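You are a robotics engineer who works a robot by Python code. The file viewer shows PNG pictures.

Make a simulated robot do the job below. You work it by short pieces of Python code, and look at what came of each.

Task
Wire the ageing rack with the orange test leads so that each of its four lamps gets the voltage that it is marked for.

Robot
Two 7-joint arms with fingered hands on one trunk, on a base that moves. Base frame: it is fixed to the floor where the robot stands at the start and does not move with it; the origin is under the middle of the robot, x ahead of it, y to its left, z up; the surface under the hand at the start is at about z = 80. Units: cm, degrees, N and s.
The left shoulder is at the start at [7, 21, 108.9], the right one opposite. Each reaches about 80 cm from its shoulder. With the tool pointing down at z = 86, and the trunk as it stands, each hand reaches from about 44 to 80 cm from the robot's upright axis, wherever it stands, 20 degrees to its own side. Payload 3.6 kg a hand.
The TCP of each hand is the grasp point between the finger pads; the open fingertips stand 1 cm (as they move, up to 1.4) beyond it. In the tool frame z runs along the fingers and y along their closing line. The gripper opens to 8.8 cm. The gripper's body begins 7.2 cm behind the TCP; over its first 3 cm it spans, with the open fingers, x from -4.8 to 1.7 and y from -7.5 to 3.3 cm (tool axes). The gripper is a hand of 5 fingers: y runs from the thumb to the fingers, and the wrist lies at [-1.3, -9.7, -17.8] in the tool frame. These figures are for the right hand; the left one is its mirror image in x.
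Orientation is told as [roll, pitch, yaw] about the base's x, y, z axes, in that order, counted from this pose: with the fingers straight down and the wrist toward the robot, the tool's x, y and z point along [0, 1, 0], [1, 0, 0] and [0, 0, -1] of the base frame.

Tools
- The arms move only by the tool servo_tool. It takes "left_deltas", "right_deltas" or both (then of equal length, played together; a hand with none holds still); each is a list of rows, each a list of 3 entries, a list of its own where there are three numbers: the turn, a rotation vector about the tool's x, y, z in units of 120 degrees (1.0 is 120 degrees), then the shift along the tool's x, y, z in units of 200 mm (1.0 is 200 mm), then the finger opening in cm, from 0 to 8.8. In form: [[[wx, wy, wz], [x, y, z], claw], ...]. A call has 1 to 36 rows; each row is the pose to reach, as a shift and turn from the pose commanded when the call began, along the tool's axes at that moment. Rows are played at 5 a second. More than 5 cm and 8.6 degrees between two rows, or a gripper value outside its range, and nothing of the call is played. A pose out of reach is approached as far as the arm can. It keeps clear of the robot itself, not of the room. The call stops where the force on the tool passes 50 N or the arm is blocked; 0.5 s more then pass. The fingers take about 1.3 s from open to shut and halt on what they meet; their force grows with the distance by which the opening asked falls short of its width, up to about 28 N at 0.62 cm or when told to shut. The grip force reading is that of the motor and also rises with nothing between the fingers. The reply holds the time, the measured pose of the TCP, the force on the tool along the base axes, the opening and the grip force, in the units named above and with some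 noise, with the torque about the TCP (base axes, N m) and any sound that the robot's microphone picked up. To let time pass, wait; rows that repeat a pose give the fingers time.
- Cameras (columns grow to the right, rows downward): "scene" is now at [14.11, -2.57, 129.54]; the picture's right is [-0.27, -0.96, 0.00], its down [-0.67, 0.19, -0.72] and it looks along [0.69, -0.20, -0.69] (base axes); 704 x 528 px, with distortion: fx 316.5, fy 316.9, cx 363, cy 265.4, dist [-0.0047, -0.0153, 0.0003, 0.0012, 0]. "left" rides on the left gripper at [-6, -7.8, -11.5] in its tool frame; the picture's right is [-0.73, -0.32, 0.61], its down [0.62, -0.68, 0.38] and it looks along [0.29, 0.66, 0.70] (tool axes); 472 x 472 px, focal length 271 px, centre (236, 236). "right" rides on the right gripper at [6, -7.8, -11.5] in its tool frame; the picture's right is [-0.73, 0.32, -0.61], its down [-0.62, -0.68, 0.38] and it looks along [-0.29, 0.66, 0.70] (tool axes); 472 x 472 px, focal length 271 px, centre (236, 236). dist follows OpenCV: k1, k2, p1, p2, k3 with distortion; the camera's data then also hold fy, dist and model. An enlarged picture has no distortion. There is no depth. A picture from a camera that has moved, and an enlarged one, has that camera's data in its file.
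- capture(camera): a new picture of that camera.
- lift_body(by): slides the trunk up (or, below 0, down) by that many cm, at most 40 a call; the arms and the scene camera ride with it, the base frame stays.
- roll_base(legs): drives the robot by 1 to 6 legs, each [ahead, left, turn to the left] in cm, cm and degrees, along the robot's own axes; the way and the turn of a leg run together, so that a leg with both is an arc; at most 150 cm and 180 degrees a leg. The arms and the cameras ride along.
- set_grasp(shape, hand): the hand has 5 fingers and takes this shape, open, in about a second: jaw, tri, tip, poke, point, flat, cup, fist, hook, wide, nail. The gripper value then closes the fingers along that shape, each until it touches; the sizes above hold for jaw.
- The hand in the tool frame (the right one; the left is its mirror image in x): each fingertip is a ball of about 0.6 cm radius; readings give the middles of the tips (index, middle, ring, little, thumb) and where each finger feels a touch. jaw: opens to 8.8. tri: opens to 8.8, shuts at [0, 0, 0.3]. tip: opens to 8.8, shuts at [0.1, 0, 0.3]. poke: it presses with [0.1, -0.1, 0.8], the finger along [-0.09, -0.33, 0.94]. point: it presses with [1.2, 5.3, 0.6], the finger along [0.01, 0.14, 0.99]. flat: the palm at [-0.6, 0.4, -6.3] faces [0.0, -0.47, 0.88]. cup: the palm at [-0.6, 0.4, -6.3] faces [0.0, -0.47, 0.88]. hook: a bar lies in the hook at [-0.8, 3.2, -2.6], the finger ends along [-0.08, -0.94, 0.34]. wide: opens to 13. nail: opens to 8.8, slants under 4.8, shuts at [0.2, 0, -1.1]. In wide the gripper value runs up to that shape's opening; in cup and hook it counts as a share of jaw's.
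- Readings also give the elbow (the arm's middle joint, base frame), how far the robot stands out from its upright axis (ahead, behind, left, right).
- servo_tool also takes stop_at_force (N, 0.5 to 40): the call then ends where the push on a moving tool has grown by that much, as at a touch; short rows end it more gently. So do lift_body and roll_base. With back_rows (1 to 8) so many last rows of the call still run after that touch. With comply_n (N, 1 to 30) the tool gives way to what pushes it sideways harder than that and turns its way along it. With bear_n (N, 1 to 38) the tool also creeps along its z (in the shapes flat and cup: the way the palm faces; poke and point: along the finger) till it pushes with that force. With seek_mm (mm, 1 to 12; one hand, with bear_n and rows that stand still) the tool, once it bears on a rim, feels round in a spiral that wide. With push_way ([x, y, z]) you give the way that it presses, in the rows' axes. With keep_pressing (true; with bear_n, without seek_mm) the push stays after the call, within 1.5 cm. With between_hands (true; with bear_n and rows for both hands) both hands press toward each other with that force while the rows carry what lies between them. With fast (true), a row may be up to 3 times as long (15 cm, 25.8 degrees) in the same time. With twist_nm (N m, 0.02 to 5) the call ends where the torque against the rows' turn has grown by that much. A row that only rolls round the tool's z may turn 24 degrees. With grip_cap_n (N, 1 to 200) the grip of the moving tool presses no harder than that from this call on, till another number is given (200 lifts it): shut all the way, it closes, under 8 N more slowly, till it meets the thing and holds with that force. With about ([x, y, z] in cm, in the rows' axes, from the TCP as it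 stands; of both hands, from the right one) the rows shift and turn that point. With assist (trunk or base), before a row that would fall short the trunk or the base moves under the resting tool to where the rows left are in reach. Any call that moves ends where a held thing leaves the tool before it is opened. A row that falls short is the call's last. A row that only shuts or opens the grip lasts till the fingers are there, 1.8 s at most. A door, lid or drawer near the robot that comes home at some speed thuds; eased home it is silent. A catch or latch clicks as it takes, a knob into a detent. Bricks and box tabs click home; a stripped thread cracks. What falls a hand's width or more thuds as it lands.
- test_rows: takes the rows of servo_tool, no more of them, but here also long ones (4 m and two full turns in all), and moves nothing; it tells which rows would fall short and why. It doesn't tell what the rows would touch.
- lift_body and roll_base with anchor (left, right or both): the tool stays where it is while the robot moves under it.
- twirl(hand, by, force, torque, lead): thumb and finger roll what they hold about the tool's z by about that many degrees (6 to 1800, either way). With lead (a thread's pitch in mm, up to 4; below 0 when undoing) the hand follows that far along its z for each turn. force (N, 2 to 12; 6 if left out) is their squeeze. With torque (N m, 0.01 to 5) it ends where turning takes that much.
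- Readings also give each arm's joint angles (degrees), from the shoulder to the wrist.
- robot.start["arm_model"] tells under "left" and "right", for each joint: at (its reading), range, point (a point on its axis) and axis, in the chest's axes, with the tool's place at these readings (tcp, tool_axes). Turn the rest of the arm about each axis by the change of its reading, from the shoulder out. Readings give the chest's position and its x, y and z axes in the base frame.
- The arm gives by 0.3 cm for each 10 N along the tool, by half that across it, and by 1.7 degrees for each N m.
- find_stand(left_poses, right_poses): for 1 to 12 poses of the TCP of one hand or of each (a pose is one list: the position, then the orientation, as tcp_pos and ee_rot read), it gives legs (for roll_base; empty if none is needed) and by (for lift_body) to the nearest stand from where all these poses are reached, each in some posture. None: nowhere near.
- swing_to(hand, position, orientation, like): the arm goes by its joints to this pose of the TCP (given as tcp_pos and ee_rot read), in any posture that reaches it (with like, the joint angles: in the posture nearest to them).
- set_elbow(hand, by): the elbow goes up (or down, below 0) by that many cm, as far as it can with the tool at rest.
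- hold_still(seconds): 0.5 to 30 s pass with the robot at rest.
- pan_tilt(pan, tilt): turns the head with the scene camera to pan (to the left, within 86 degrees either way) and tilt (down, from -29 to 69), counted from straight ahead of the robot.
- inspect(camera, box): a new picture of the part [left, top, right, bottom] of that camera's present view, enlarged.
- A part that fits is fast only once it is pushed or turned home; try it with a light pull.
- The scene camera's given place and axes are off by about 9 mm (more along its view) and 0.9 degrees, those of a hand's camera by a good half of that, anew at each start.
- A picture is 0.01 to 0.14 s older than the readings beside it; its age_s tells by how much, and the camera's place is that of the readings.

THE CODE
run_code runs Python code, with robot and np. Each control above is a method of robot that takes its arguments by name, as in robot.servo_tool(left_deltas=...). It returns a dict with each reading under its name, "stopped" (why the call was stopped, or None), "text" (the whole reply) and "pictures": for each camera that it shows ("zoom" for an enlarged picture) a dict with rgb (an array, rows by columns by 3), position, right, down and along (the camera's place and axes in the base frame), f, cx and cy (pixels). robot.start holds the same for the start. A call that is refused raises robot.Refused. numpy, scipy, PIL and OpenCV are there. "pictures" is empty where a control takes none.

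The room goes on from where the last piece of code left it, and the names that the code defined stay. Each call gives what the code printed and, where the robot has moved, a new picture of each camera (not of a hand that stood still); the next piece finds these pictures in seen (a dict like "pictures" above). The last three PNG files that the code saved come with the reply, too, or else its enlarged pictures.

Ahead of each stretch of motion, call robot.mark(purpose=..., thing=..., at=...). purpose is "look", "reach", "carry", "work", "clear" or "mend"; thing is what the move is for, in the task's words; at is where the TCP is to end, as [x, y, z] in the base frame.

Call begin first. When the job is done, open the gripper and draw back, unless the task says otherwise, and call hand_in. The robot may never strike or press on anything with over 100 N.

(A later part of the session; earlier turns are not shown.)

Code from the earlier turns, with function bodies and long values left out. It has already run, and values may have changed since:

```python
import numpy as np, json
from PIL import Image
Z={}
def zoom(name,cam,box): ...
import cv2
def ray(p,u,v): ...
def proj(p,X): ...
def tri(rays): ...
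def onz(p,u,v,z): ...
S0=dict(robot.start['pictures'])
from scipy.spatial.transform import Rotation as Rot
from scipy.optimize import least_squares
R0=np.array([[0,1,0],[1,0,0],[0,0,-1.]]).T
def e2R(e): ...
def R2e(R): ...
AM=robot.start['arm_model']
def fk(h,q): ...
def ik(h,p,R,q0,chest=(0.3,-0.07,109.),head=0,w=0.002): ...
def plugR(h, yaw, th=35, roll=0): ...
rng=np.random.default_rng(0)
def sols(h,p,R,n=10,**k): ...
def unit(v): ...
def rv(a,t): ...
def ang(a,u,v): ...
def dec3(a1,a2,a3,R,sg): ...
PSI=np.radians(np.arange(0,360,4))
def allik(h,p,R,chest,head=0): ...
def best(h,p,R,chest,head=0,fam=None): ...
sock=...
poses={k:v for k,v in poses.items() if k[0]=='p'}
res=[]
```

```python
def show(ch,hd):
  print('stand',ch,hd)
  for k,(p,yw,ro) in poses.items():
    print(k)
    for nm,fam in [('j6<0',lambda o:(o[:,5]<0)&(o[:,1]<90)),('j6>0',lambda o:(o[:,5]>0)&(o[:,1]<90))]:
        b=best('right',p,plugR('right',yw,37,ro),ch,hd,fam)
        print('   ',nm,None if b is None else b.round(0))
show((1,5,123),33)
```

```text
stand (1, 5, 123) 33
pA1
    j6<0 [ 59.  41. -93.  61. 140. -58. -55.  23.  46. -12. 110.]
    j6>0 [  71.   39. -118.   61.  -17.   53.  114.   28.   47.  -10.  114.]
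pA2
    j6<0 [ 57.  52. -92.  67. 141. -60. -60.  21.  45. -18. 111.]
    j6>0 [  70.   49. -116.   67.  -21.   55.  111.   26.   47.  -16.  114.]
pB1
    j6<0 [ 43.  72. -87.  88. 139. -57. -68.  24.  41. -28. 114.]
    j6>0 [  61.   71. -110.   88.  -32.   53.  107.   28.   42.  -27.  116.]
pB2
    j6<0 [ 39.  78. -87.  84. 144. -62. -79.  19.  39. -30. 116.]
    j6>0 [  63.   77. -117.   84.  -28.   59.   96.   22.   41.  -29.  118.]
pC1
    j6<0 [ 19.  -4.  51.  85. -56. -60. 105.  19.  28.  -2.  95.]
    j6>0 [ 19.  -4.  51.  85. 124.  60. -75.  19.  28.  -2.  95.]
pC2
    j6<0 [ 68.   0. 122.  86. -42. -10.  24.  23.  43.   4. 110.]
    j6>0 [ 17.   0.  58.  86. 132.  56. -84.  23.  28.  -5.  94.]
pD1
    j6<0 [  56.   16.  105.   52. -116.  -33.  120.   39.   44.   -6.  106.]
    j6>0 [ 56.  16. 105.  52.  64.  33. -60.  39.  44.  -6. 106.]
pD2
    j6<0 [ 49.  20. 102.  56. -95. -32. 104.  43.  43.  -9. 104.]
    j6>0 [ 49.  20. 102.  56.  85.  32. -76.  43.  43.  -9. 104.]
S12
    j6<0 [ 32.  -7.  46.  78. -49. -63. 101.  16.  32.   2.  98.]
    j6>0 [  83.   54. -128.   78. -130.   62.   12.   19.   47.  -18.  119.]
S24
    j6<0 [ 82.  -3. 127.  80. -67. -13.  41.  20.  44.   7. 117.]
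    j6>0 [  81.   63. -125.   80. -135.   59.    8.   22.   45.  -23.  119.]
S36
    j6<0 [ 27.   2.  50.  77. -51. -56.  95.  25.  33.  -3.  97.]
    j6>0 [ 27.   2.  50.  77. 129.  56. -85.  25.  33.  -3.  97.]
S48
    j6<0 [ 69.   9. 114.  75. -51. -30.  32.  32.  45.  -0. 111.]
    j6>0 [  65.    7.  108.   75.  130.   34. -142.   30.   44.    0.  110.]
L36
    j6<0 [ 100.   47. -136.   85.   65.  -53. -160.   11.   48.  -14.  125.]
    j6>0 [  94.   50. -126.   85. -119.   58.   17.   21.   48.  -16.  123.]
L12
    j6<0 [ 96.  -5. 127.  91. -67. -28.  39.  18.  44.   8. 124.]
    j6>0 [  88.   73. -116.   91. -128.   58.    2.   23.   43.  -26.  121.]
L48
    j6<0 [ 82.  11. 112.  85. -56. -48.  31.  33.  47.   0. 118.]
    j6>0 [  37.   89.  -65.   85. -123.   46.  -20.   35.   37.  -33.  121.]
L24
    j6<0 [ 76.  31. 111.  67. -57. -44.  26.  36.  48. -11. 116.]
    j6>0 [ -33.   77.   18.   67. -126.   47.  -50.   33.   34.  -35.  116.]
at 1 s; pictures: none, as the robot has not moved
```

```python
famo=lambda o:(o[:,5]>0)&(o[:,1]<100)&(o[:,4]<20)&(o[:,2]<30)
print(' '*22,' '.join('%4s'%k for k in poses))
res=[]
for hd in (0,15,30,45):
  for x in (0,4,8):
    for y in (0,5,10):
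      for z in (118,124,130):
        l=[]
        for k,(p,yw,ro) in poses.items():
            b=best('right',p,plugR('right',yw,37,ro),(x,y,z),hd,famo); l.append(b[7] if b is not None else -99)
        res.append((min(l),(hd,x,y,z),l))
for hd in (0,15,30,45):
    for m,c,l in sorted([r for r in res if r[1][0]==hd],key=lambda r:-r[0])[:5]: print('%22s'%(c,),' '.join('%4d'%a for a in l))
for k in ('pC1','pD1','S36'):
    p,yw,ro=poses[k]
    o=allik('right',p,plugR('right',yw,37,ro),np.array((1,5,123.)),33)
    o=o[(o[:,5]>0)&(o[:,1]<90)&(o[:,7]>-10)]
    print(k);print(o[::2].round(0))
```

```text
2   16   19   27   25   23   26   28   30   41   37
       (45, 0, 0, 130)   25   26   33   26   15   20   29   34   23   27   22   24   26   30   35   47
       (45, 4, 5, 130)   35   33   36   28   16   17   32   39   23   19   19   15   24   23   28   34
       (45, 4, 0, 130)   35   35   40   34   12   16   26   32   18   22   16   16   22   25   25   26
      (45, 4, 10, 130)   34   30   31   22   19   15   33   26   20   17   16   15   26   24   33    7
pC1
[[  36.   68.  -74.   85. -153.   84.    4.   -3.   40.  -27.  112.]
 [  24.   66.  -57.   85. -158.   86.   -2.   -5.   39.  -28.  110.]
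 [  14.   62.  -42.   85. -164.   88.   -7.   -7.   37.  -28.  108.]
 [   8.   58.  -31.   85. -169.   89.  -12.   -8.   36.  -27.  106.]
 [  -0.   43.   -7.   85.  173.   90.  -29.   -9.   32.  -25.  100.]
 [  -0.   38.   -0.   85.  168.   89.  -34.   -8.   31.  -23.   99.]
 [  -0.   33.    6.   85.  162.   87.  -40.   -6.   30.  -21.   97.]
 [   1.   27.   11.   85.  157.   85.  -45.   -4.   29.  -19.   96.]
 [   2.   22.   17.   85.  151.   83.  -50.   -2.   28.  -17.   95.]
 [   4.   17.   22.   85.  146.   80.  -55.    1.   28.  -15.   94.]
 [   6.   12.   27.   85.  142.   77.  -59.    4.   27.  -12.   94.]
 [   9.    8.   33.   85.  137.   73.  -64.    8.   27.  -10.   94.]
 [  12.    3.   39.   85.  132.   69.  -68.   12.   27.   -7.   94.]
 [  16.   -0.   44.   85.  128.   65.  -72.   16.   28.   -5.   94.]
 [  19.   -4.   51.   85.  124.   60.  -75.   19.   28.   -2.   95.]
 [  24.   -7.   57.   85.  120.   56.  -79.   16.   29.   -0.   96.]
 [  28.  -10.   64.   85.  116.   51.  -82.   13.   30.    2.   97.]
 [  33.  -12.   71.   85.  113.   46.  -85.   11.   31.    4.   98.]
 [  39.  -13.   78.   85.  109.   41.  -88.   10.   32.    5.  100.]
 [  44.  -14.   85.   85.  105.   35.  -91.    9.   33.    7.  101.]
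 [  49.  -14.   92.   85.  102.   30.  -93.    9.   35.    8.  103.]
 [  55.  -14.  100.   85.   98.   24.  -95.    9.   36.    8.  105.]
 [  60.  -12.  107.   85.   93.   19.  -97.   11.   38.    9.  107.]
 [  65.  -11.  114.   85.   88.   13.  -97.   12.   39.    9.  109.]
 [  70.   -8.  121.   85.   78.    8.  -93.   15.   41.    8.  111.]
 [  74.   -5.  127.   85.   43.    3.  -64.   18.   42.    7.  113.]
 [  78.   -2.  133.   85.  -63.    4.   37.   14.   44.    6.  115.]
 [  82.    2.  139.   85.  -82.   10.   50.    8.   45.    5.  117.]
 [  85.    6.  145.   85.  -90.   15.   52.    2.   46.    3.  118.]
 [  88.   11.  151.   85.  -95.   21.   51.   -4.   47.    1.  120.]
 [  91.   15.  156.   85.  -99.   26.   50.   -9.   48.   -1.  121.]
 [  87.   59. -148.   85. -132.   68.   24.   -1.   46.  -21.  120.]
 [  80.   63. -136.   85. -136.   72.   20.    9.   45.  -23.  118.]
 [  70.   66. -121.   85. -141.   76.   15.    5.   44.  -24.  117.]
 [  57.   68. -103.   85. -145.   79.   11.    2.   43.  -26.  115.]
 [  43.   69.  -84.   85. -150.   82.    6.   -1.   41.  -27.  113.]]
pD1
[[  21.   60.  -38.   52. -158.   75.  -16.    6.   39.  -26.  108.]
 [  17.   57.  -28.   52. -164.   76.  -20.   -0.   38.  -26.  107.]
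 [  15.   54.  -18.   52. -171.   77.  -23.   -7.   38.  -25.  106.]
 [  13.   46.    1.   52.  174.   77.  -32.  -10.   37.  -23.  103.]
 [  13.   42.    8.   52.  167.   77.  -36.   -3.   36.  -22.  102.]
 [  14.   39.   15.   52.  161.   76.  -40.    3.   36.  -21.  101.]
 [  16.   36.   21.   52.  155.   74.  -43.    7.   36.  -20.  100.]
 [  17.   33.   27.   52.  149.   73.  -46.    8.   36.  -18.  100.]
 [  19.   30.   34.   52.  142.   71.  -50.   10.   36.  -17.   99.]
 [  22.   27.   40.   52.  136.   68.  -52.   13.   37.  -15.   99.]
 [  24.   24.   46.   52.  130.   66.  -55.   15.   37.  -14.   99.]
 [  27.   22.   52.   52.  124.   63.  -58.   18.   37.  -13.   99.]
 [  30.   20.   58.   52.  118.   60.  -60.   21.   38.  -11.  100.]
 [  33.   18.   64.   52.  112.   56.  -62.   25.   39.  -10.  100.]
 [  37.   17.   70.   52.  106.   53.  -63.   28.   39.   -9.  101.]
 [  40.   16.   77.   52.   99.   49.  -64.   32.   40.   -8.  102.]
 [  44.   16.   83.   52.   92.   46.  -64.   35.   41.   -7.  103.]
 [  47.   15.   89.   52.   85.   42.  -64.   38.   42.   -7.  104.]
 [  51.   15.   95.   52.   77.   39.  -63.   38.   43.   -6.  105.]
 [  54.   16.  102.   52.   69.   35.  -62.   39.   43.   -6.  106.]
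 [  58.   17.  108.   52.   59.   32.  -59.   39.   44.   -6.  107.]
 [  61.   18.  114.   52.   48.   29.  -55.   33.   45.   -6.  108.]
 [  64.   20.  120.   52.   36.   27.  -49.   27.   46.   -6.  110.]
 [  67.   22.  127.   52.   22.   25.  -41.   20.   46.   -7.  111.]
 [  70.   24.  133.   52.    7.   24.  -33.   14.   47.   -7.  112.]
 [  73.   26.  139.   52.   -8.   24.  -24.    8.   47.   -8.  113.]
 [  75.   29.  145.   52.  -23.   25.  -16.    2.   48.   -9.  114.]
 [  77.   32.  151.   52.  -36.   27.   -8.   -4.   48.  -10.  115.]
 [  79.   57. -155.   52. -102.   51.    6.   -8.   46.  -21.  117.]
 [  75.   60. -145.   52. -109.   55.    5.    2.   45.  -22.  116.]
 [  71.   62. -133.   52. -115.   58.    3.   14.   45.  -23.  116.]
 [  65.   64. -121.   52. -121.   61.    1.   20.   44.  -24.  115.]
 [  57.   66. -107.   52. -127.   64.   -1.   17.   43.  -25.  114.]
 [  49.   66.  -92.   52. -133.   67.   -3.   14.   42.  -25.  113.]
 [  40.   66.  -77.   52. -140.   69.   -6.   12.   41.  -26.  112.]
 [  33.   65.  -63.   52. -146.   72.   -9.    9.   41.  -26.  111.]
 [  26.   63.  -50.   52. -152.   74.  -13.    7.   40.  -26.  110.]]
S36
[[  40.   66.  -71.   77. -156.   75.  -11.    6.   41.  -26.  112.]
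 [  30.   64.  -56.   77. -161.   76.  -16.    3.   40.  -26.  110.]
 [  22.   61.  -42.   77. -166.   78.  -21.   -2.   39.  -26.  109.]
 [  16.   57.  -31.   77. -171.   79.  -26.   -7.   38.  -26.  107.]
 [   9.   43.   -6.   77.  173.   79.  -42.   -9.   35.  -23.  101.]
 [   9.   39.    0.   77.  168.   78.  -47.   -4.   34.  -21.  100.]
 [   9.   34.    7.   77.  163.   77.  -52.    1.   33.  -20.   99.]
 [  10.   29.   12.   77.  158.   76.  -57.    5.   33.  -18.   97.]
 [  12.   24.   18.   77.  153.   73.  -62.    8.   32.  -16.   97.]
 [  13.   20.   24.   77.  148.   71.  -66.   10.   32.  -13.   96.]
 [  16.   15.   30.   77.  144.   68.  -71.   13.   32.  -11.   96.]
 [  18.   11.   35.   77.  139.   65.  -75.   16.   32.   -9.   96.]
 [  21.    7.   41.   77.  135.   62.  -79.   19.   32.   -7.   96.]
 [  25.    4.   47.   77.  131.   58.  -83.   23.   33.   -5.   96.]
 [  29.    1.   53.   77.  127.   54.  -87.   24.   33.   -2.   97.]
 [  33.   -2.   60.   77.  123.   50.  -91.   21.   34.   -1.   98.]
 [  37.   -4.   66.   77.  119.   45.  -95.   19.   35.    1.   99.]
 [  42.   -6.   73.   77.  116.   41.  -98.   17.   36.    3.  101.]
 [  46.   -7.   80.   77.  112.   36. -101.   16.   37.    4.  102.]
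 [  51.   -7.   87.   77.  109.   31. -104.   16.   38.    5.  104.]
 [  56.   -7.   94.   77.  105.   27. -108.   16.   39.    6.  106.]
 [  61.   -7.  101.   77.  102.   22. -110.   16.   40.    6.  108.]
 [  66.   -5.  108.   77.   98.   17. -113.   18.   41.    6.  110.]
 [  70.   -4.  114.   77.   94.   11. -115.   19.   42.    6.  111.]
 [  74.   -1.  121.   77.   88.    6. -116.   22.   44.    6.  113.]
 [  78.    1.  127.   77.   64.    1.  -97.   20.   45.    5.  115.]
 [  82.    4.  134.   77.  -83.    4.   43.   13.   46.    4.  117.]
 [  85.    8.  140.   77.  -91.    9.   45.    7.   46.    2.  119.]
 [  88.   12.  145.   77.  -96.   14.   44.    2.   47.    1.  120.]
 [  91.   16.  151.   77. -100.   19.   41.   -4.   48.   -1.  121.]
 [  93.   20.  157.   77. -103.   24.   38.  -10.   48.   -3.  122.]
 [  90.   58. -148.   77. -133.   60.   11.   -1.   47.  -20.  120.]
 [  84.   61. -136.   77. -137.   63.    7.   11.   46.  -22.  119.]
 [  75.   65. -123.   77. -142.   67.    2.   14.   45.  -23.  118.]
 [  65.   67. -107.   77. -146.   70.   -2.   11.   44.  -25.  116.]
 [  52.   67.  -89.   77. -151.   72.   -7.    9.   43.  -25.  114.]]
at 1 s; pictures: none, as the robot has not moved
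```

```python
res=[]
for hd in (20,30,40,50):
  for x in (0,3,6):
    for y in (0,4,8):
      for z in (124,129,134):
        l=[]
        for k,(p,yw,ro) in poses.items():
            b=best('right',p,plugR('right',yw,37,ro),(x,y,z),hd,famo); l.append(b[7] if b is not None else -99)
        res.append((min(l),(hd,x,y,z),l))
print(' '*22,' '.join('%4s'%k for k in poses))
for hd in (20,30,40,50):
    for m,c,l in sorted([r for r in res if r[1][0]==hd],key=lambda r:-r[0])[:4]: print('%22s'%(c,),' '.join('%4d'%a for a in l))
```

```text
pA1  pA2  pB1  pB2  pC1  pC2  pD1  pD2  S12  S24  S36  S48  L36  L12  L48  L24
       (20, 6, 8, 129)   26   25   29   23   11   15   24   28   21   23   17   21   24   26   33   41
       (20, 3, 8, 124)   22   22   25   19    9   13   21   25   19   22   16   27   24   25   34   42
       (20, 6, 4, 129)   23   26   31   26    9   12   19   23   19   22   15   21   23   24   30   34
       (20, 3, 4, 124)   21   22   28   22    7   11   17   20   17   20   14   26   22   23   32   38
       (30, 6, 8, 134)   27   26   31   25   17   17   14   19   23   20   19   17   27   23   27   42
       (30, 3, 8, 129)   26   25   28   22   14   17   29   33   23   23   21   23   26   28   37   51
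       (30, 6, 4, 134)   25   27   34   28   13   18   28   33   22   21   20   18   25   23   24   29
       (30, 0, 8, 124)   23   21   24   17   12   17   25   31   21   25   19   30   24   27   38   48
       (40, 3, 8, 129)   31   29   31   23   16   17   33   36   23   21   18   20   25   27   37   54
       (40, 0, 4, 129)   24   24   30   22   15   21   26   31   24   27   23   27   27   29   39   54
       (40, 3, 0, 134)   22   26   35   29   15   19   26   34   24   25   21   20   27   25   25   30
       (40, 0, 0, 129)   22   24   32   26   13   16   25   30   22   26   20   25   26   27   35   40
       (50, 0, 4, 129)   29   27   31   22   19   22   30   31   26   25   22   24   27   30   40   51
       (50, 0, 0, 129)   29   28   34   27   16   22   31   38   23   25   22   24   25   29   35   46
       (50, 3, 0, 134)   30   30   37   29   19   23   32   34   26   23   24   16   27   23   18   11
       (50, 6, 8, 134)   37   33   34   24   20   17   27   10   17   13   17    6   20   14    5    7
at 1 s; pictures: none, as the robot has not moved
```

```python
from scipy import ndimage as ndi
OBS=[]
def camstate(cam): return robot.capture(camera=cam)['pictures'][cam]
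def zoomat(cam,X,half=None,p=None):
    p=p or camstate(cam); H,W=p['rgb'].shape[:2]
    if (np.array(X)-p['position'])@p['along']<2: return None
    u,v=proj(p,X)
    if not(6<u<W-6 and 6<v<H-6): return None
    hw=(half or W/12); hh=hw*H/W
    l=int(np.clip(u-hw,0,W-2*hw)); t=int(np.clip(v-hh,0,H-2*hh))
    return robot.inspect(camera=cam,box=[l,t,int(l+2*hw),int(t+2*hh)])['pictures']['zoom']
def findhole(z,uv,R,supply):
    # dark blob near uv; R = expected radius px
    g=z['rgb'].astype(float); H,W=g.shape[:2]
    return g
tiles=[];ZS={}
for cam in ('scene','left','right'):
    p=camstate(cam)
    for k,X in sock.items():
        z=zoomat(cam,X,p=p)
        if z is None: continue
        ZS[(cam,k)]=z
        u,v=proj(z,X); im=Image.fromarray(z['rgb']).crop((int(u)-60,int(v)-60,int(u)+60,int(v)+60)).resize((240,240),Image.BICUBIC)
        a=np.array(im); cv2.putText(a,cam[0]+k,(3,15),0,0.5,(255,0,0),1); tiles.append(a)
while len(tiles)%5: tiles.append(tiles[0]*0)
Image.fromarray(np.vstack([np.hstack(tiles[i:i+5]) for i in range(0,len(tiles),5)])).save('tiles.png')
```

```text
at 1 s; pictures: tiles.png
```

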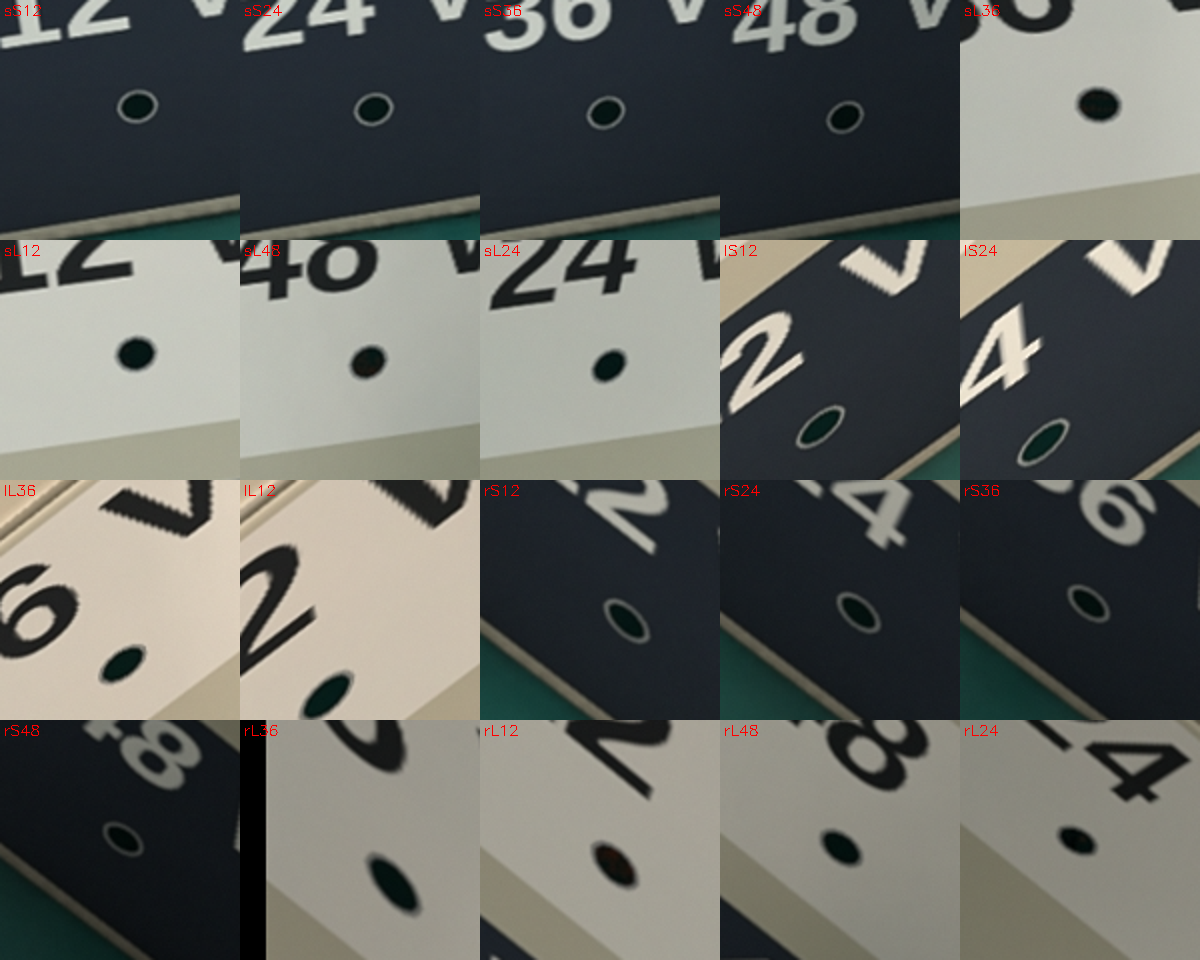

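```python
def findhole(z,X,supply,win=1.8):
    X=np.array(X,float); c=proj(z,X)
    J=np.c_[proj(z,X+[0,.1,0])-proj(z,X-[0,.1,0]),proj(z,X+[0,0,.1])-proj(z,X-[0,0,.1])]/.2
    sc=np.linalg.svd(J)[1][0]; n=int(sc*0.62)+2
    ss=3; a=(np.arange((2*n+1)*ss)+.5)/ss-n-.5; uu,vv=np.meshgrid(a,a)
    rr=np.linalg.norm(np.stack([uu,vv],-1)@np.linalg.inv(J).T,axis=-1)
    T=np.where(rr<0.29,0,np.where(rr<0.37,1. if supply else .5,0.2 if supply else 1.)).astype(np.float32)
    M=(rr<0.6).astype(np.float32)
    T=cv2.resize(T,(2*n+1,2*n+1),interpolation=cv2.INTER_AREA); M=(cv2.resize(M,(2*n+1,2*n+1),interpolation=cv2.INTER_AREA)>.5).astype(np.float32)
    T=cv2.GaussianBlur(T,(0,0),0.8)
    g=z['rgb'].astype(np.float32).mean(2); P=n+int(sc*win)+2
    gp=cv2.copyMakeBorder(g,P,P,P,P,cv2.BORDER_REPLICATE); u0,v0=int(round(c[0])),int(round(c[1]))
    if not(0<=u0<g.shape[1] and 0<=v0<g.shape[0]): return None,0
    sub=gp[v0:v0+2*P+1,u0:u0+2*P+1]
    C=np.nan_to_num(cv2.matchTemplate(sub,T,cv2.TM_CCOEFF_NORMED,mask=M),nan=0,posinf=0,neginf=0)
    i,j=np.unravel_index(np.argmax(C[1:-1,1:-1]),C[1:-1,1:-1].shape); i+=1;j+=1
    dj=0.5*(C[i,j-1]-C[i,j+1])/(C[i,j-1]-2*C[i,j]+C[i,j+1]); di=0.5*(C[i-1,j]-C[i+1,j])/(C[i-1,j]-2*C[i,j]+C[i+1,j])
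    return np.array([u0-P+n+j+dj,v0-P+n+i+di]),float(C[i,j])
def light(z): return {k:v for k,v in z.items() if k!='rgb'}
for (cam,k),z in ZS.items():
    uv,s=findhole(z,sock[k],k[0]=='S'); print(cam,k,uv-proj(z,sock[k]),round(s,2))
    if s>0.75: OBS.append(dict(cam=cam,k=k,z=light(z),uv=uv,g=0))
print(ZS[('right','L12')]['right'].tolist(),ZS[('right','L12')]['position'].tolist())
# fingertip views for calibration
zoom('ft1','right',[165,265,243,343]);
zoom('ft2','right',[160,355,238,433]);
```

```text
scene S12 [ 7.66 -7.99] 0.77
scene S24 [ 6.06 -6.18] 0.77
scene S36 [ 2.47 -4.42] 0.76
scene S48 [ 1.46 -2.74] 0.78
scene L36 [ 8.87 -8.43] 0.99
scene L12 [ 7.16 -4.34] 0.98
scene L48 [ 3.46 -0.26] 0.98
scene L24 [3.91 2.46] 0.99
left S12 [-10.93  32.88] 0.88
left S24 [-19.9   40.62] 0.89
left L36 [ 0.48 30.88] 0.99
left L12 [-17.3   47.48] 0.99
right S12 [12.41  9.39] 0.89
right S24 [8.69 5.91] 0.89
right S36 [2.86 1.03] 0.86
right S48 [ 0.59 -1.42] 0.88
right L36 [15.75 20.92] 0.99
right L12 [ 6.72 11.38] 0.99
right L48 [-0.56  3.02] 0.99
right L24 [-2.83 -0.77] 0.99
[0.3233, -0.7262, 0.6066] [40.1, -24.66, 134.49]
ft1 (472, 472, 3) 1642.6 429.6 -175.5
ft2 (472, 472, 3) 1642.6 459.9 -720.1
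at 1 s; pictures: ft1.png, ft2.png
```

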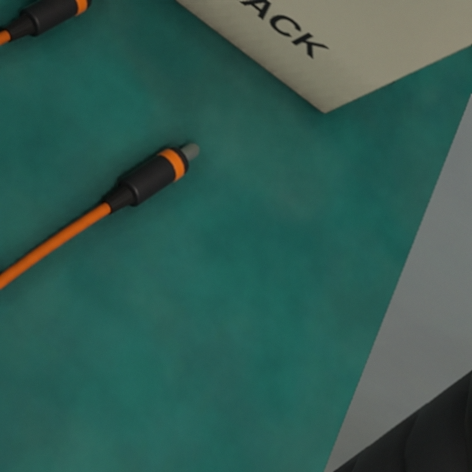

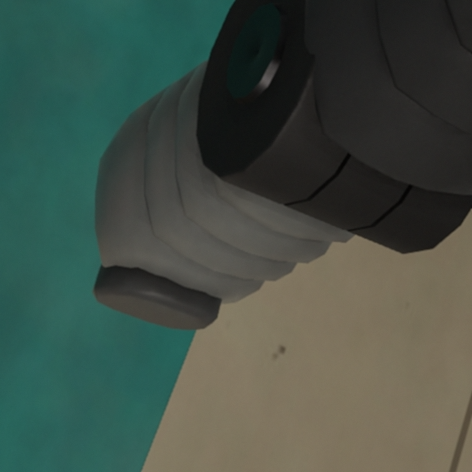

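```python
from scipy.optimize import minimize
CORR={c:np.zeros(6) for c in ('scene','left','right')}
def corrected(z,cam,c=None):
    c=CORR[cam] if c is None else c
    B=np.c_[z['right'],z['down'],z['along']]; U,_,Vt=np.linalg.svd(B); B=U@Vt
    o=dict(z); o['position']=z['position']+B@c[:3]; B=B@Rot.from_rotvec(np.radians(c[3:])).as_matrix()
    o['right'],o['down'],o['along']=B.T; return o
def projN(p,X):
    d=X-p['position']; z=d@p['along']
    return np.c_[p['cx']+p['f']*(d@p['right'])/z,p['cy']+p['f']*(d@p['down'])/z]
DIM=dict(rb=0.65,Lb=2.6,Lp=1.1,rp=0.28,s1=-0.3,s2=-0.75,Lr=1.0,r1=0.42,r2=0.28)
def segs(D):
    return [(-D['Lb']-D['Lr'],D['r2'],-D['Lb'],D['r1'],1),(-D['Lb'],D['rb']-.1,-D['Lb']+.1,D['rb'],1),(-D['Lb']+.1,D['rb'],D['s2'],D['rb'],1),(D['s2'],D['rb']+.01,D['s1'],D['rb']+.01,2),
            (D['s1'],D['rb'],-.1,D['rb'],1),(-.1,D['rb'],0,D['rb']-.1,1),(0,D['rp'],D['Lp']-.3,D['rp'],3),(D['Lp']-.3,D['rp'],D['Lp'],D['rp']*.5,3)]
TH=np.linspace(0,2*np.pi,32,endpoint=False)
def circ(F,d,s,r):
    a=unit(np.cross(d,[0.1,0.2,1.])); b=np.cross(d,a)
    return F+s*d+r*(np.outer(np.cos(TH),a)+np.outer(np.sin(TH),b))
def render(p,F,d,vals,box,D=None,ss=3):
    D=D or DIM; l,t,r,b=box; im=np.full(((b-t)*ss,(r-l)*ss),vals[0],np.float32)
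    sc=(p['position']-F)@d; S=segs(D); S.sort(key=lambda s:-abs((s[0]+s[2])/2-sc))
    for s0,r0,s1,r1,c in S:
        uv=(projN(p,np.vstack([circ(F,d,s0,r0),circ(F,d,s1,r1)]))-[l,t]+.5)*ss-.5
        cv2.fillConvexPoly(im,cv2.convexHull(np.round(uv*16).astype(np.int32)),float(vals[c]),8,4)
    return cv2.resize(im,(r-l,b-t),interpolation=cv2.INTER_AREA)
def chroma(rgb):
    a=cv2.GaussianBlur(rgb.astype(np.float32),(0,0),0.7); return (a[...,1]-a[...,0])/(a[...,1]+a[...,0]+10)
def hd(y,p=0): y,p=np.radians(y),np.radians(p); return np.array([np.cos(y)*np.cos(p),np.sin(y)*np.cos(p),np.sin(p)])
def overlay(z,p,F,d,D=None,scale=1):
    im=cv2.resize(z['rgb'],None,fx=scale,fy=scale,interpolation=cv2.INTER_CUBIC)
    for s0,r0,s1,r1,c in segs(D or DIM):
        uv=(projN(p,np.vstack([circ(F,d,s0,r0),circ(F,d,s1,r1)]))+.5)*scale-.5
        cv2.polylines(im,[cv2.convexHull(np.round(uv*16).astype(np.int32))],True,[(0,0,0),(0,255,255),(255,255,0),(255,0,255)][c],1,cv2.LINE_AA,4)
    return im
def fitflat(z,cam,x0,zt=80.65,dims=False,search=0.8):
    p=corrected(z,cam); C=chroma(z['rgb']); H,W=C.shape
    F0=np.array([x0[0],x0[1],zt]); d0=hd(x0[2])
    uv=projN(p,np.vstack([circ(F0,d0,s,1.2+search) for s in(-3.6-search,1.3+search)]))
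    l,t=np.maximum(uv.min(0),0).astype(int); r,b=np.minimum(uv.max(0),[W,H]).astype(int)
    Cs=C[t:b,l:r]; bg=np.percentile(Cs,70); vals=[bg,0.03,np.percentile(Cs,0.5),0.12]
    keys=list(DIM) if dims else []
    def mod(x):
        D=dict(DIM); D.update({k:v for k,v in zip(keys,x[3:])})
        return render(p,np.array([x[0],x[1],zt]),hd(x[2]),vals,(l,t,r,b),D),D
    x=np.r_[x0,[DIM[k] for k in keys]].astype(float); pxcm=p['f']/((F0-p['position'])@p['along'])
    for sg in (0.35*pxcm,0.12*pxcm,1.0):
        Cb=cv2.GaussianBlur(Cs,(0,0),sg)
        f=lambda x:(cv2.GaussianBlur(mod(x)[0],(0,0),np.hypot(sg,1.))-Cb).ravel()
        n=3 if sg>1.01 else len(x); st=np.r_[.03,.03,1,[.02]*len(keys)]
        for it in range(6):
            e=f(x); J=np.stack([(f(x+np.eye(len(x))[i]*st[i])-f(x-np.eye(len(x))[i]*st[i]))/2 for i in range(n)],1)
            w=1/np.sqrt(1+(e/0.2)**2)
            x[:n]-=np.clip(np.linalg.lstsq(J*w[:,None],e*w,rcond=None)[0],-10,10)*st[:n]
    D=mod(x)[1]
    return x[:3],D,overlay(z,p,np.array([x[0],x[1],zt]),hd(x[2]),D)[t:b,l:r]
def sheet(ims,name,h=400):
    ims=[cv2.resize(i,(int(i.shape[1]*h/i.shape[0]),h),interpolation=cv2.INTER_CUBIC) for i in ims]
    Image.fromarray(np.hstack(ims)).save(name)
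ims=[]
for n,cam,g in [('lA','left',(229,361)),('lA','left',(451,253)),('sB','scene',(240,422)),('sA','scene',(458,336))]:
    T=onz(Z[n],*g,80.65); x,D,im=fitflat(Z[n],cam,[T[0]+1.1,T[1],180],dims=True); ims.append(im)
    print(n,x,{k:round(v,2) for k,v in D.items()})
sheet(ims,'fit.png')
```

```text
lA [ 47.61  16.17 180.83] {'rb': np.float64(0.58), 'Lb': np.float64(2.58), 'Lp': np.float64(0.93), 'rp': np.float64(0.35), 's1': np.float64(-0.26), 's2': np.float64(-0.73), 'Lr': np.float64(2.17), 'r1': np.float64(0.38), 'r2': np.float64(0.25)}
lA [ 47.66   9.09 180.46] {'rb': np.float64(0.58), 'Lb': np.float64(2.58), 'Lp': np.float64(0.92), 'rp': np.float64(0.37), 's1': np.float64(-0.29), 's2': np.float64(-0.76), 'Lr': np.float64(2.07), 'r1': np.float64(0.38), 'r2': np.float64(0.25)}
sB [ 41.05  -3.55 183.47] {'rb': np.float64(0.58), 'Lb': np.float64(2.63), 'Lp': np.float64(0.88), 'rp': np.float64(0.31), 's1': np.float64(-0.23), 's2': np.float64(-0.73), 'Lr': np.float64(2.11), 'r1': np.float64(0.36), 'r2': np.float64(0.24)}
sA [ 48.36   8.76 180.05] {'rb': np.float64(0.59), 'Lb': np.float64(2.65), 'Lp': np.float64(0.88), 'rp': np.float64(0.32), 's1': np.float64(-0.23), 's2': np.float64(-0.74), 'Lr': np.float64(2.11), 'r1': np.float64(0.35), 'r2': np.float64(0.21)}
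at 1 s; pictures: fit.png
```

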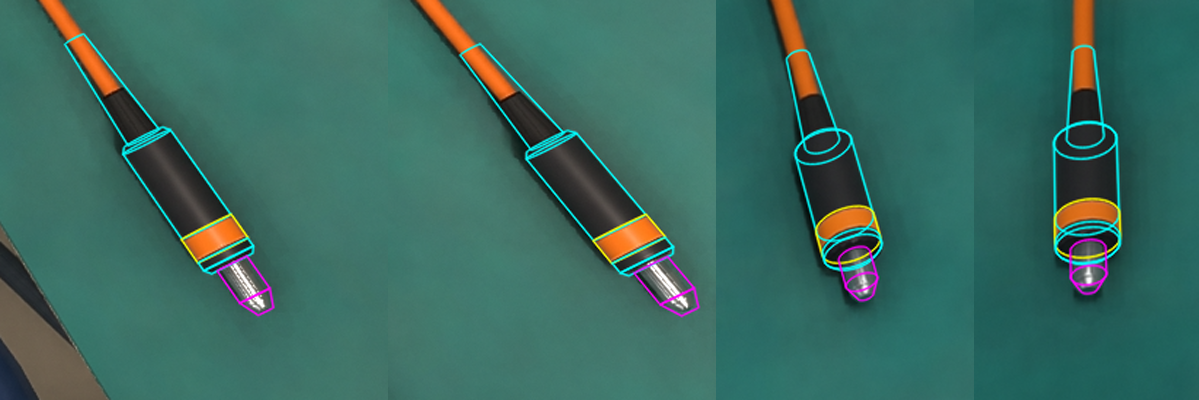

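```python
DIM=dict(rb=0.59,Lb=2.6,Lp=1.0,rp=0.28,s1=-0.27,s2=-0.75,Lr=1.0,r1=0.41,r2=0.28)
def segs(D):
    return [(-D['Lb']-D['Lr']-1.2,.21,-D['Lb']-D['Lr'],.21,2),(-D['Lb']-D['Lr'],D['r2'],-D['Lb'],D['r1'],1),(-D['Lb'],D['rb']-.08,-D['Lb']+.08,D['rb'],1),(-D['Lb']+.08,D['rb'],D['s2'],D['rb'],1),(D['s2'],D['rb']+.01,D['s1'],D['rb']+.01,2),
            (D['s1'],D['rb'],-.08,D['rb'],1),(-.08,D['rb'],0,D['rb']-.08,1),(0,D['rp'],D['Lp']-.3,D['rp'],3),(D['Lp']-.3,D['rp'],D['Lp'],D['rp']*.5,3)]
PL={'A1':[48.3,16.0,180],'A2':[48.3,8.75,180],'B1':[41.05,-3.55,183],'B2':[41.45,-10.8,183],'C1':[68.3,-22.05,-10],'C2':[66.9,-29.25,-10],'D1':[72.35,-37.45,-27],'D2':[69.05,-43.95,-27]}
ZT=80.6
def seeplug(cam,k,p=None,g=None,half=None,search=0.8):
    F=np.r_[PL[k][:2],ZT]; z=zoomat(cam,F-1.5*hd(PL[k][2]),half=half,p=p)
    if z is None: return None
    x,D,im=fitflat(z,cam,PL[k],zt=ZT,search=search)
    if g is not None: OBS.append(dict(cam=cam,k=k,z=light(z),uv=proj(corrected(z,cam),np.r_[x[:2],ZT]-0.5*hd(x[2])),g=g))
    return x,im
ims=[]
for cam,ks in [('scene',list(PL)),('left',['A1','A2']),('right',['C1','C2','D1','D2'])]:
    p=camstate(cam)
    for k in ks:
        x,im=seeplug(cam,k,p,g=0); print(cam,k,x); ims.append(im)
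sheet(ims[:7],'fit.png',250); sheet(ims[7:],'fit2.png',250)
PT={k:np.array(v,float) for k,v in sock.items()}
for k,v in PL.items(): PT[k]=np.r_[v[:2],ZT]-0.5*hd(v[2])
GT={}
def bundle(ref=0,extra=None,verbose=True):
    ks=sorted({o['k'] for o in OBS}); cams=['scene','left','right']; gs=sorted({o['g'] for o in OBS}-{ref})
    # per-view pose noise
    vs=sorted({(o['cam'],o.get('v',-1-o['g'])) for o in OBS})
    x0=np.r_[np.concatenate([CORR[c] for c in cams]),np.concatenate([PT[k] for k in ks]),np.zeros(6*len(gs)),np.zeros(6*len(vs))]
    Bs=[];
    for o in OBS:
        z=o['z'];B=np.c_[z['right'],z['down'],z['along']];U,_,Vt=np.linalg.svd(B);Bs.append(U@Vt)
    Bs=np.array(Bs);Ps=np.array([o['z']['position'] for o in OBS]);ci=np.array([cams.index(o['cam']) for o in OBS]);ki=np.array([ks.index(o['k']) for o in OBS])
    gi=np.array([gs.index(o['g']) if o['g']!=ref else len(gs) for o in OBS]);vi=np.array([vs.index((o['cam'],o.get('v',-1-o['g']))) for o in OBS])
    xy=np.array([[(o['uv'][0]-o['z']['cx'])/o['z']['f'],(o['uv'][1]-o['z']['cy'])/o['z']['f']] for o in OBS])
    n1=18;n2=n1+3*len(ks);n3=n2+6*len(gs)
    Lk=[i for i,k in enumerate(ks) if k[0]=='L'];Sk=[i for i,k in enumerate(ks) if k[0]=='S'];Pk=[i for i,k in enumerate(ks) if k[0] in 'ABCD']
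    def f(x,raw=False):
        C=x[:n1].reshape(3,6);X=x[n1:n2].reshape(-1,3);G=np.vstack([x[n2:n3].reshape(-1,6),np.zeros(6)]);V=x[n3:].reshape(-1,6)
        Xo=Rot.from_rotvec(np.radians(G[gi,3:])).apply(X[ki])+G[gi,:3]
        c=C[ci]+V[vi]
        d=np.einsum('nji,nj->ni',Bs,Xo-Ps)-c[:,:3]; d=Rot.from_rotvec(np.radians(c[:,3:])).inv().apply(d)
        e=(d[:,:2]/d[:,2:]-xy)*d[:,2:]
        if raw: return e
        sg=(0.012+0.0006*d[:,2:])*np.where(np.isin(ki,Pk),2.,1.)[:,None]
        pri=C/np.array([[.55]*3+[.55]*3,[.32]*3+[.32]*3,[.32]*3+[.32]*3]); pri[0,2]*=0.6
        S_=X[Lk+Sk]; A=np.c_[np.ones(len(S_)),S_[:,1]]; pl=S_[:,0]-A@np.linalg.lstsq(A,S_[:,0],rcond=None)[0]
        r=[(e/sg).ravel(),pri.ravel(),(G[:-1]/[1,1,.05,.1,.1,1]).ravel(),(V/[.05,.05,.05,.08,.08,.08]).ravel(),pl/.02,(X[Lk,2]-X[Lk,2].mean())/.03,(X[Sk,2]-X[Sk,2].mean())/.03,(X[Pk,2]-X[Pk,2].mean())/.04]
        if extra: r.append(extra(dict(zip(ks,X)),C))
        return np.concatenate(r)
    s=least_squares(f,x0,loss='soft_l1',f_scale=2.5); x=s.x
    sd=np.sqrt(np.diag(np.linalg.pinv(s.jac.T@s.jac)))
    for i,c in enumerate(cams): CORR[c]=x[6*i:6*i+6].copy()
    for i,k in enumerate(ks): PT[k]=x[n1+3*i:n1+3*i+3].copy()
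    e=np.linalg.norm(f(x,True),axis=1)
    if verbose:
        for i,c in enumerate(cams): print(c,CORR[c],'+-',sd[6*i:6*i+6])
        for i,k in enumerate(ks): print(k,PT[k],'+-',sd[n1+3*i:n1+3*i+3])
        print('G',x[n2:n3],'rms',np.sqrt((e**2).mean()).round(3),'worst',[(OBS[i]['cam'],OBS[i]['k'],OBS[i].get('v'),round(e[i],2)) for i in np.argsort(-e)[:3]])
bundle()
```

```text
scene A1 [ 48.42  16.11 179.52]
scene A2 [ 48.39   8.78 179.99]
scene B1 [ 41.06  -3.55 183.54]
scene B2 [ 41.48 -10.85 183.89]
scene C1 [ 68.24 -22.04 -10.07]
scene C2 [ 66.94 -29.21 -10.43]
scene D1 [ 72.37 -37.44 -26.66]
scene D2 [ 69.05 -43.93 -27.04]
left A1 [ 47.6   16.19 180.49]
left A2 [ 47.68   9.08 180.97]
right C1 [ 67.93 -21.89  -9.18]
right C2 [ 66.78 -29.03  -9.8 ]
right D1 [ 72.3  -37.18 -25.89]
right D2 [ 69.09 -43.67 -26.41]
scene [ 0.    0.49  0.56 -0.2  -0.16 -0.61] +- [0.35 0.46 0.38 0.35 0.28 0.22]
left [-0.2  -0.21 -0.39  0.38  0.07 -0.11] +- [0.3  0.28 0.29 0.28 0.24 0.22]
right [-0.2   0.    0.24 -0.11 -0.16  0.04] +- [0.29 0.27 0.27 0.25 0.24 0.22]
A1 [48.37 16.05 79.85] +- [0.33 0.46 0.86]
A2 [48.43  8.78 79.85] +- [0.33 0.38 0.86]
B1 [41.31 -3.51 79.85] +- [0.31 0.29 0.86]
B2 [ 41.82 -10.78  79.85] +- [0.31 0.29 0.86]
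C1 [ 67.56 -21.63  79.85] +- [0.52 0.36 0.86]
C2 [ 66.38 -28.8   79.85] +- [0.51 0.44 0.86]
D1 [ 71.96 -36.86  79.84] +- [0.59 0.54 0.86]
D2 [ 68.73 -43.39  79.84] +- [0.55 0.63 0.86]
L12 [74.95 -9.64 89.8 ] +- [0.6  0.29 0.74]
L24 [ 74.99 -40.01  89.8 ] +- [0.63 0.58 0.74]
L36 [74.93  5.49 89.8 ] +- [0.6  0.36 0.74]
L48 [ 74.97 -24.81  89.8 ] +- [0.61 0.38 0.74]
S12 [74.95 -7.54 82.38] +- [0.6  0.3  0.86]
S24 [ 74.95 -14.01  82.37] +- [0.6  0.31 0.86]
S36 [ 74.96 -20.49  82.38] +- [0.61 0.36 0.86]
S48 [ 74.97 -26.97  82.38] +- [0.61 0.42 0.86]
G [] rms 0.015 worst [('scene', 'A1', None, np.float64(0.04)), ('left', 'A1', None, np.float64(0.03)), ('scene', 'D1', None, np.float64(0.03))]
at 1 s; pictures: fit.png, fit2.png
```

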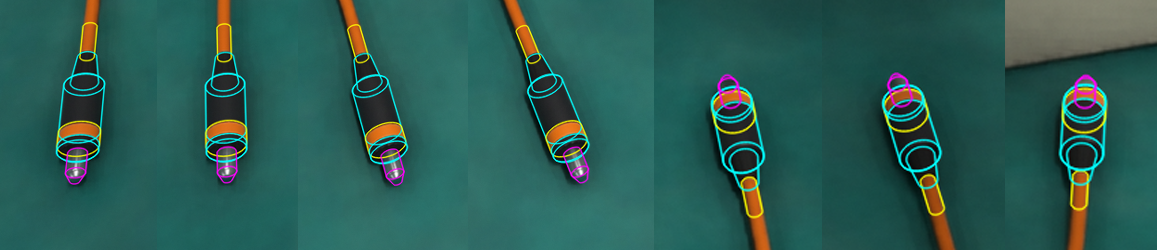

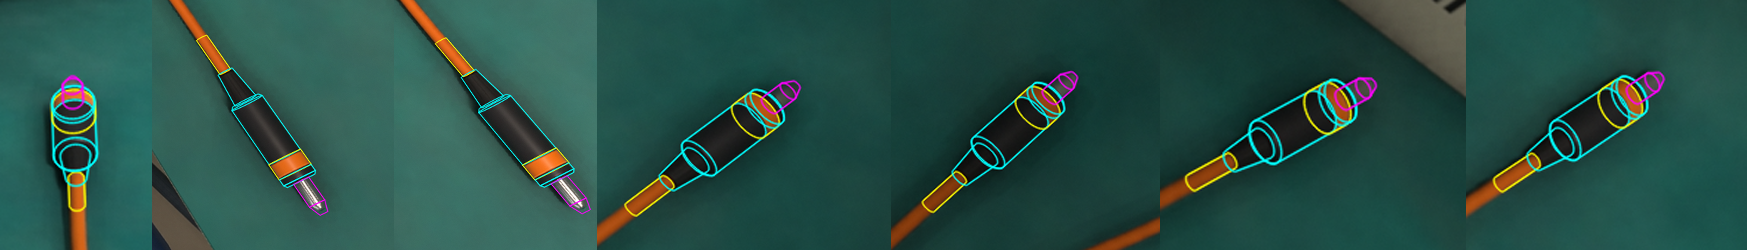

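```python
robot.mark(purpose='reach',thing='plug of the right-most orange test lead',at=[71,-36.5,81])
r=robot.lift_body(by=19); print(r['stopped'],r['chest position'])
r=robot.roll_base(legs=[[1.5,4,40]]); print(r['stopped'])
r=robot.pan_tilt(pan=-60,tilt=52)
print(r['text'])
```

```text
None [0.37, -0.07, 127.86]
None
time: 7.9
left_tcp_pos: [33.28, 50.38, 142.18]
left_ee_rot: [0.1, 0.1, 40.2]
left_force: [0.6, 0.1, -0.1]
left_moment: [0.0, -0.01, 0.0]
left_gripper_width: 8.75
left_grasp_force: 0.0
left_shape: jaw
left_fingertips: [[-0.47, 4.89, 0.14], [0.88, 5.0, 0.33], [2.27, 4.96, 0.08], [3.57, 4.79, -1.69], [-0.03, -5.08, 0.14]]
left_joint angles: [142.6, 29.1, -110.3, 77.5, 106.1, -81.0, 44.7]
left_elbow: [-2.54, 45.99, 149.65]
right_tcp_pos: [56.37, 11.8, 142.0]
right_ee_rot: [0.2, 0.1, 40.1]
right_force: [0.0, 0.2, -0.6]
right_moment: [-0.04, 0.01, -0.02]
right_gripper_width: 8.81
right_grasp_force: 0.1
right_shape: tip
right_fingertips: [[-0.04, 4.91, 0.2], [-0.74, -0.3, -3.99], [-2.12, -0.58, -4.62], [-3.1, -0.78, -5.13], [0.03, -5.05, 0.13]]
right_joint angles: [-9.0, 132.8, 37.4, 91.7, 118.8, -74.0, 26.9]
right_elbow: [37.2, -20.14, 149.3]
trunk travel left (down, up): [-81.4, 12.6]
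robot x, y, heading: [-0.21, 3.92, 40.2]
stands out: [61.6, 26.7, 41.1, 50.2]
chest position: [0.29, 4.25, 127.91]
chest axes: [[0.7636, 0.6456, -0.0023], [-0.6456, 0.7636, 0.0006], [0.0022, 0.0011, 1.0]]
head pan, tilt: [-59.9, 51.9]
at 8 s; pictures: scene, right, left
```

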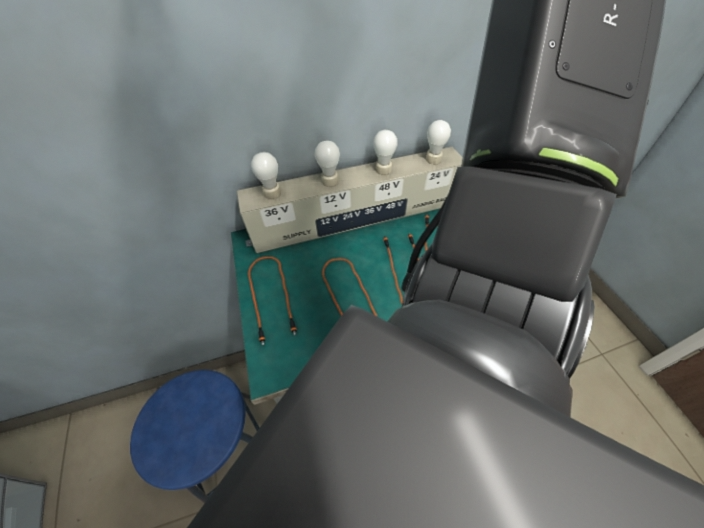

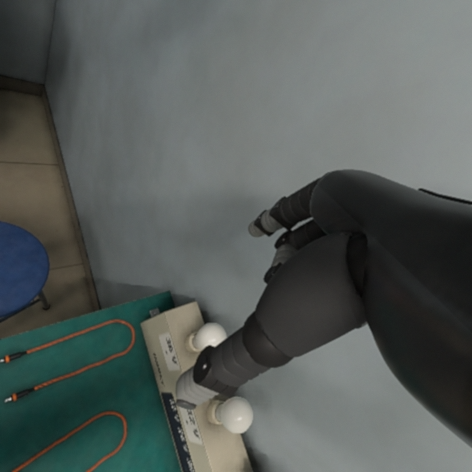

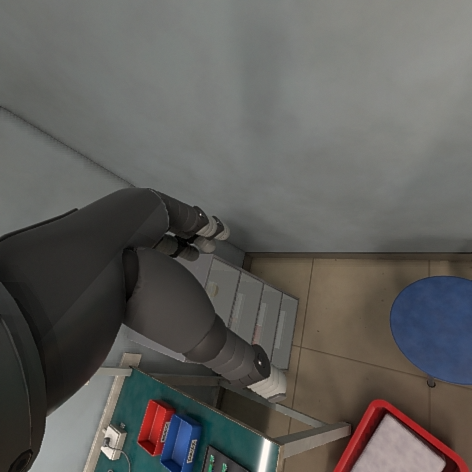

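```python
VID=[0]
def avgpose(zs):
    o={k:np.mean([z[k] for z in zs],0) for k in('position','right','down','along')}; return o
def seeholes(cam,g,keys=None,win=1.2,thr=0.75,save=True,show=None):
    p=camstate(cam); pc=corrected(p,cam); VID[0]+=1; got=[];tiles=[]
    for k in keys or sock:
        z=zoomat(cam,PT[k],p=pc)
        if z is None: continue
        uv,s=findhole(corrected(z,cam),PT[k],k[0]=='S',win)
        if uv is None: continue
        got.append((k,z,uv,s))
    if not got: return
    ap=avgpose([z for _,z,_,_ in got]+[p]+[camstate(cam) for i in range(3)])
    for k,z,uv,s in got:
        z=dict(z);z.update(ap); zc=corrected(z,cam); e=uv-proj(zc,PT[k]); dist=(PT[k]-zc['position'])@zc['along']
        ok=s>(thr if k[0]=='S' else 0.93)
        print(cam,k,'err cm',e*dist/z['f'],round(s,2),'' if ok else 'dropped')
        if ok and save: OBS.append(dict(cam=cam,k=k,z=light(z),uv=uv,g=g,v=VID[0]))
        a=np.array(Image.fromarray(z['rgb']).crop((int(uv[0])-80,int(uv[1])-80,int(uv[0])+80,int(uv[1])+80))); cv2.drawMarker(a,(80,80),(255,0,0),0,8,1); cv2.putText(a,k,(3,15),0,0.5,(255,0,0),1); tiles.append(a)
    if show: sheet(tiles,show,160)
seeholes('scene',1,thr=0.7); seeholes('right',1,show='holes.png')
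ZT=79.85
for k in PL: PL[k]=list((PT[k]+0.5*hd(PL[k][2]))[:2])+[PL[k][2]]
for cam,ks in [('scene',['A1','A2','C1']),('right',['A1','A2'])]:
    for k in ks:
        o=seeplug(cam,k,g=1)
        if o: print(cam,k,o[0],np.array(PL[k]))
bundle(ref=1)
st=r
CH=np.array(st['chest position']);HD=40.2
q0=np.array(st['right_joint angles'])
Rc=np.array(st['chest axes']).T
for tp in ([56,-30,98],):
    b=best('right',tp,plugR('right',-26.5,37),CH,HD,famo); print(b.round(0))
    for t in np.linspace(0,1,11):
        p,R,P=fk('right',q0+(b[:7]-q0)*t); print((Rc@p+CH).round(0),'cam',(Rc@(p+R@[6,-7.8,-11.5])+CH).round(0),'wrist',(Rc@P[5]+CH).round(0),'elb',(Rc@P[3]+CH).round(0))
```

```text
scene S12 err cm [0.18 0.22] 0.74 
scene S24 err cm [0.18 0.21] 0.84 
scene S36 err cm [0.17 0.22] 0.81 
scene S48 err cm [0.16 0.21] 0.78 
scene L36 err cm [0.19 0.2 ] 0.98 
scene L12 err cm [0.17 0.21] 0.98 
scene L48 err cm [0.15 0.21] 0.98 
scene L24 err cm [0.13 0.2 ] 0.99 
right S12 err cm [-0.1  0.8] 0.82 
right S24 err cm [-0.09  0.86] 0.84 
right S36 err cm [-0.1   0.91] 0.75 
right L36 err cm [-0.15  0.65] 0.97 
right L12 err cm [-0.12  0.8 ] 0.98 
scene A1 [ 47.59  15.89 180.25] [ 47.87  16.05 180.  ]
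scene A2 [ 47.66   8.61 180.79] [ 47.93   8.78 180.  ]
scene C1 [ 67.74 -21.74  -9.35] [ 68.05 -21.71 -10.  ]
right A1 [ 47.47  15.5  180.57] [ 47.87  16.05 180.  ]
right A2 [ 47.54   8.22 180.87] [ 47.93   8.78 180.  ]
scene [ 0.07  0.46  0.73 -0.01 -0.16 -0.58] +- [0.33 0.38 0.25 0.28 0.26 0.18]
left [-0.12 -0.3  -0.49  0.41  0.09 -0.18] +- [0.24 0.25 0.29 0.26 0.23 0.2 ]
right [-0.17  0.09  0.31  0.1  -0.18  0.08] +- [0.26 0.21 0.26 0.18 0.21 0.16]
A1 [48.12 15.64 80.31] +- [0.31 0.23 0.52]
A2 [48.19  8.42 80.31] +- [0.31 0.23 0.52]
B1 [41.12 -3.76 80.31] +- [0.3  0.27 0.52]
B2 [ 41.63 -10.96  80.31] +- [0.31 0.31 0.52]
C1 [ 67.24 -21.72  80.31] +- [0.44 0.38 0.52]
C2 [ 66.08 -28.85  80.31] +- [0.45 0.42 0.52]
D1 [ 71.63 -36.84  80.31] +- [0.5  0.49 0.52]
D2 [ 68.43 -43.32  80.31] +- [0.49 0.53 0.52]
L12 [74.53 -9.84 90.21] +- [0.45 0.32 0.46]
L24 [ 74.6  -39.96  90.22] +- [0.5  0.5  0.46]
L36 [74.5   5.19 90.21] +- [0.44 0.28 0.46]
L48 [ 74.56 -24.89  90.21] +- [0.47 0.4  0.46]
S12 [74.53 -7.75 82.87] +- [0.45 0.32 0.51]
S24 [ 74.54 -14.17  82.87] +- [0.46 0.35 0.51]
S36 [ 74.55 -20.59  82.87] +- [0.47 0.38 0.51]
S48 [ 74.57 -27.02  82.87] +- [0.48 0.42 0.51]
G [ 0.2   0.16 -0.   -0.01  0.01 -0.03] rms 0.013 worst [('scene', 'A1', None, np.float64(0.03)), ('scene', 'A2', None, np.float64(0.03)), ('scene', 'C1', None, np.float64(0.03))]
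Traceback (most recent call last):
  File "code18", line 35, in <module>
    b=best('right',tp,plugR('right',-26.5,37),CH,HD,famo); print(b.round(0))
                                                                 ^^^^^^^
AttributeError: 'NoneType' object has no attribute 'round'
at 8 s; pictures: holes.png
```

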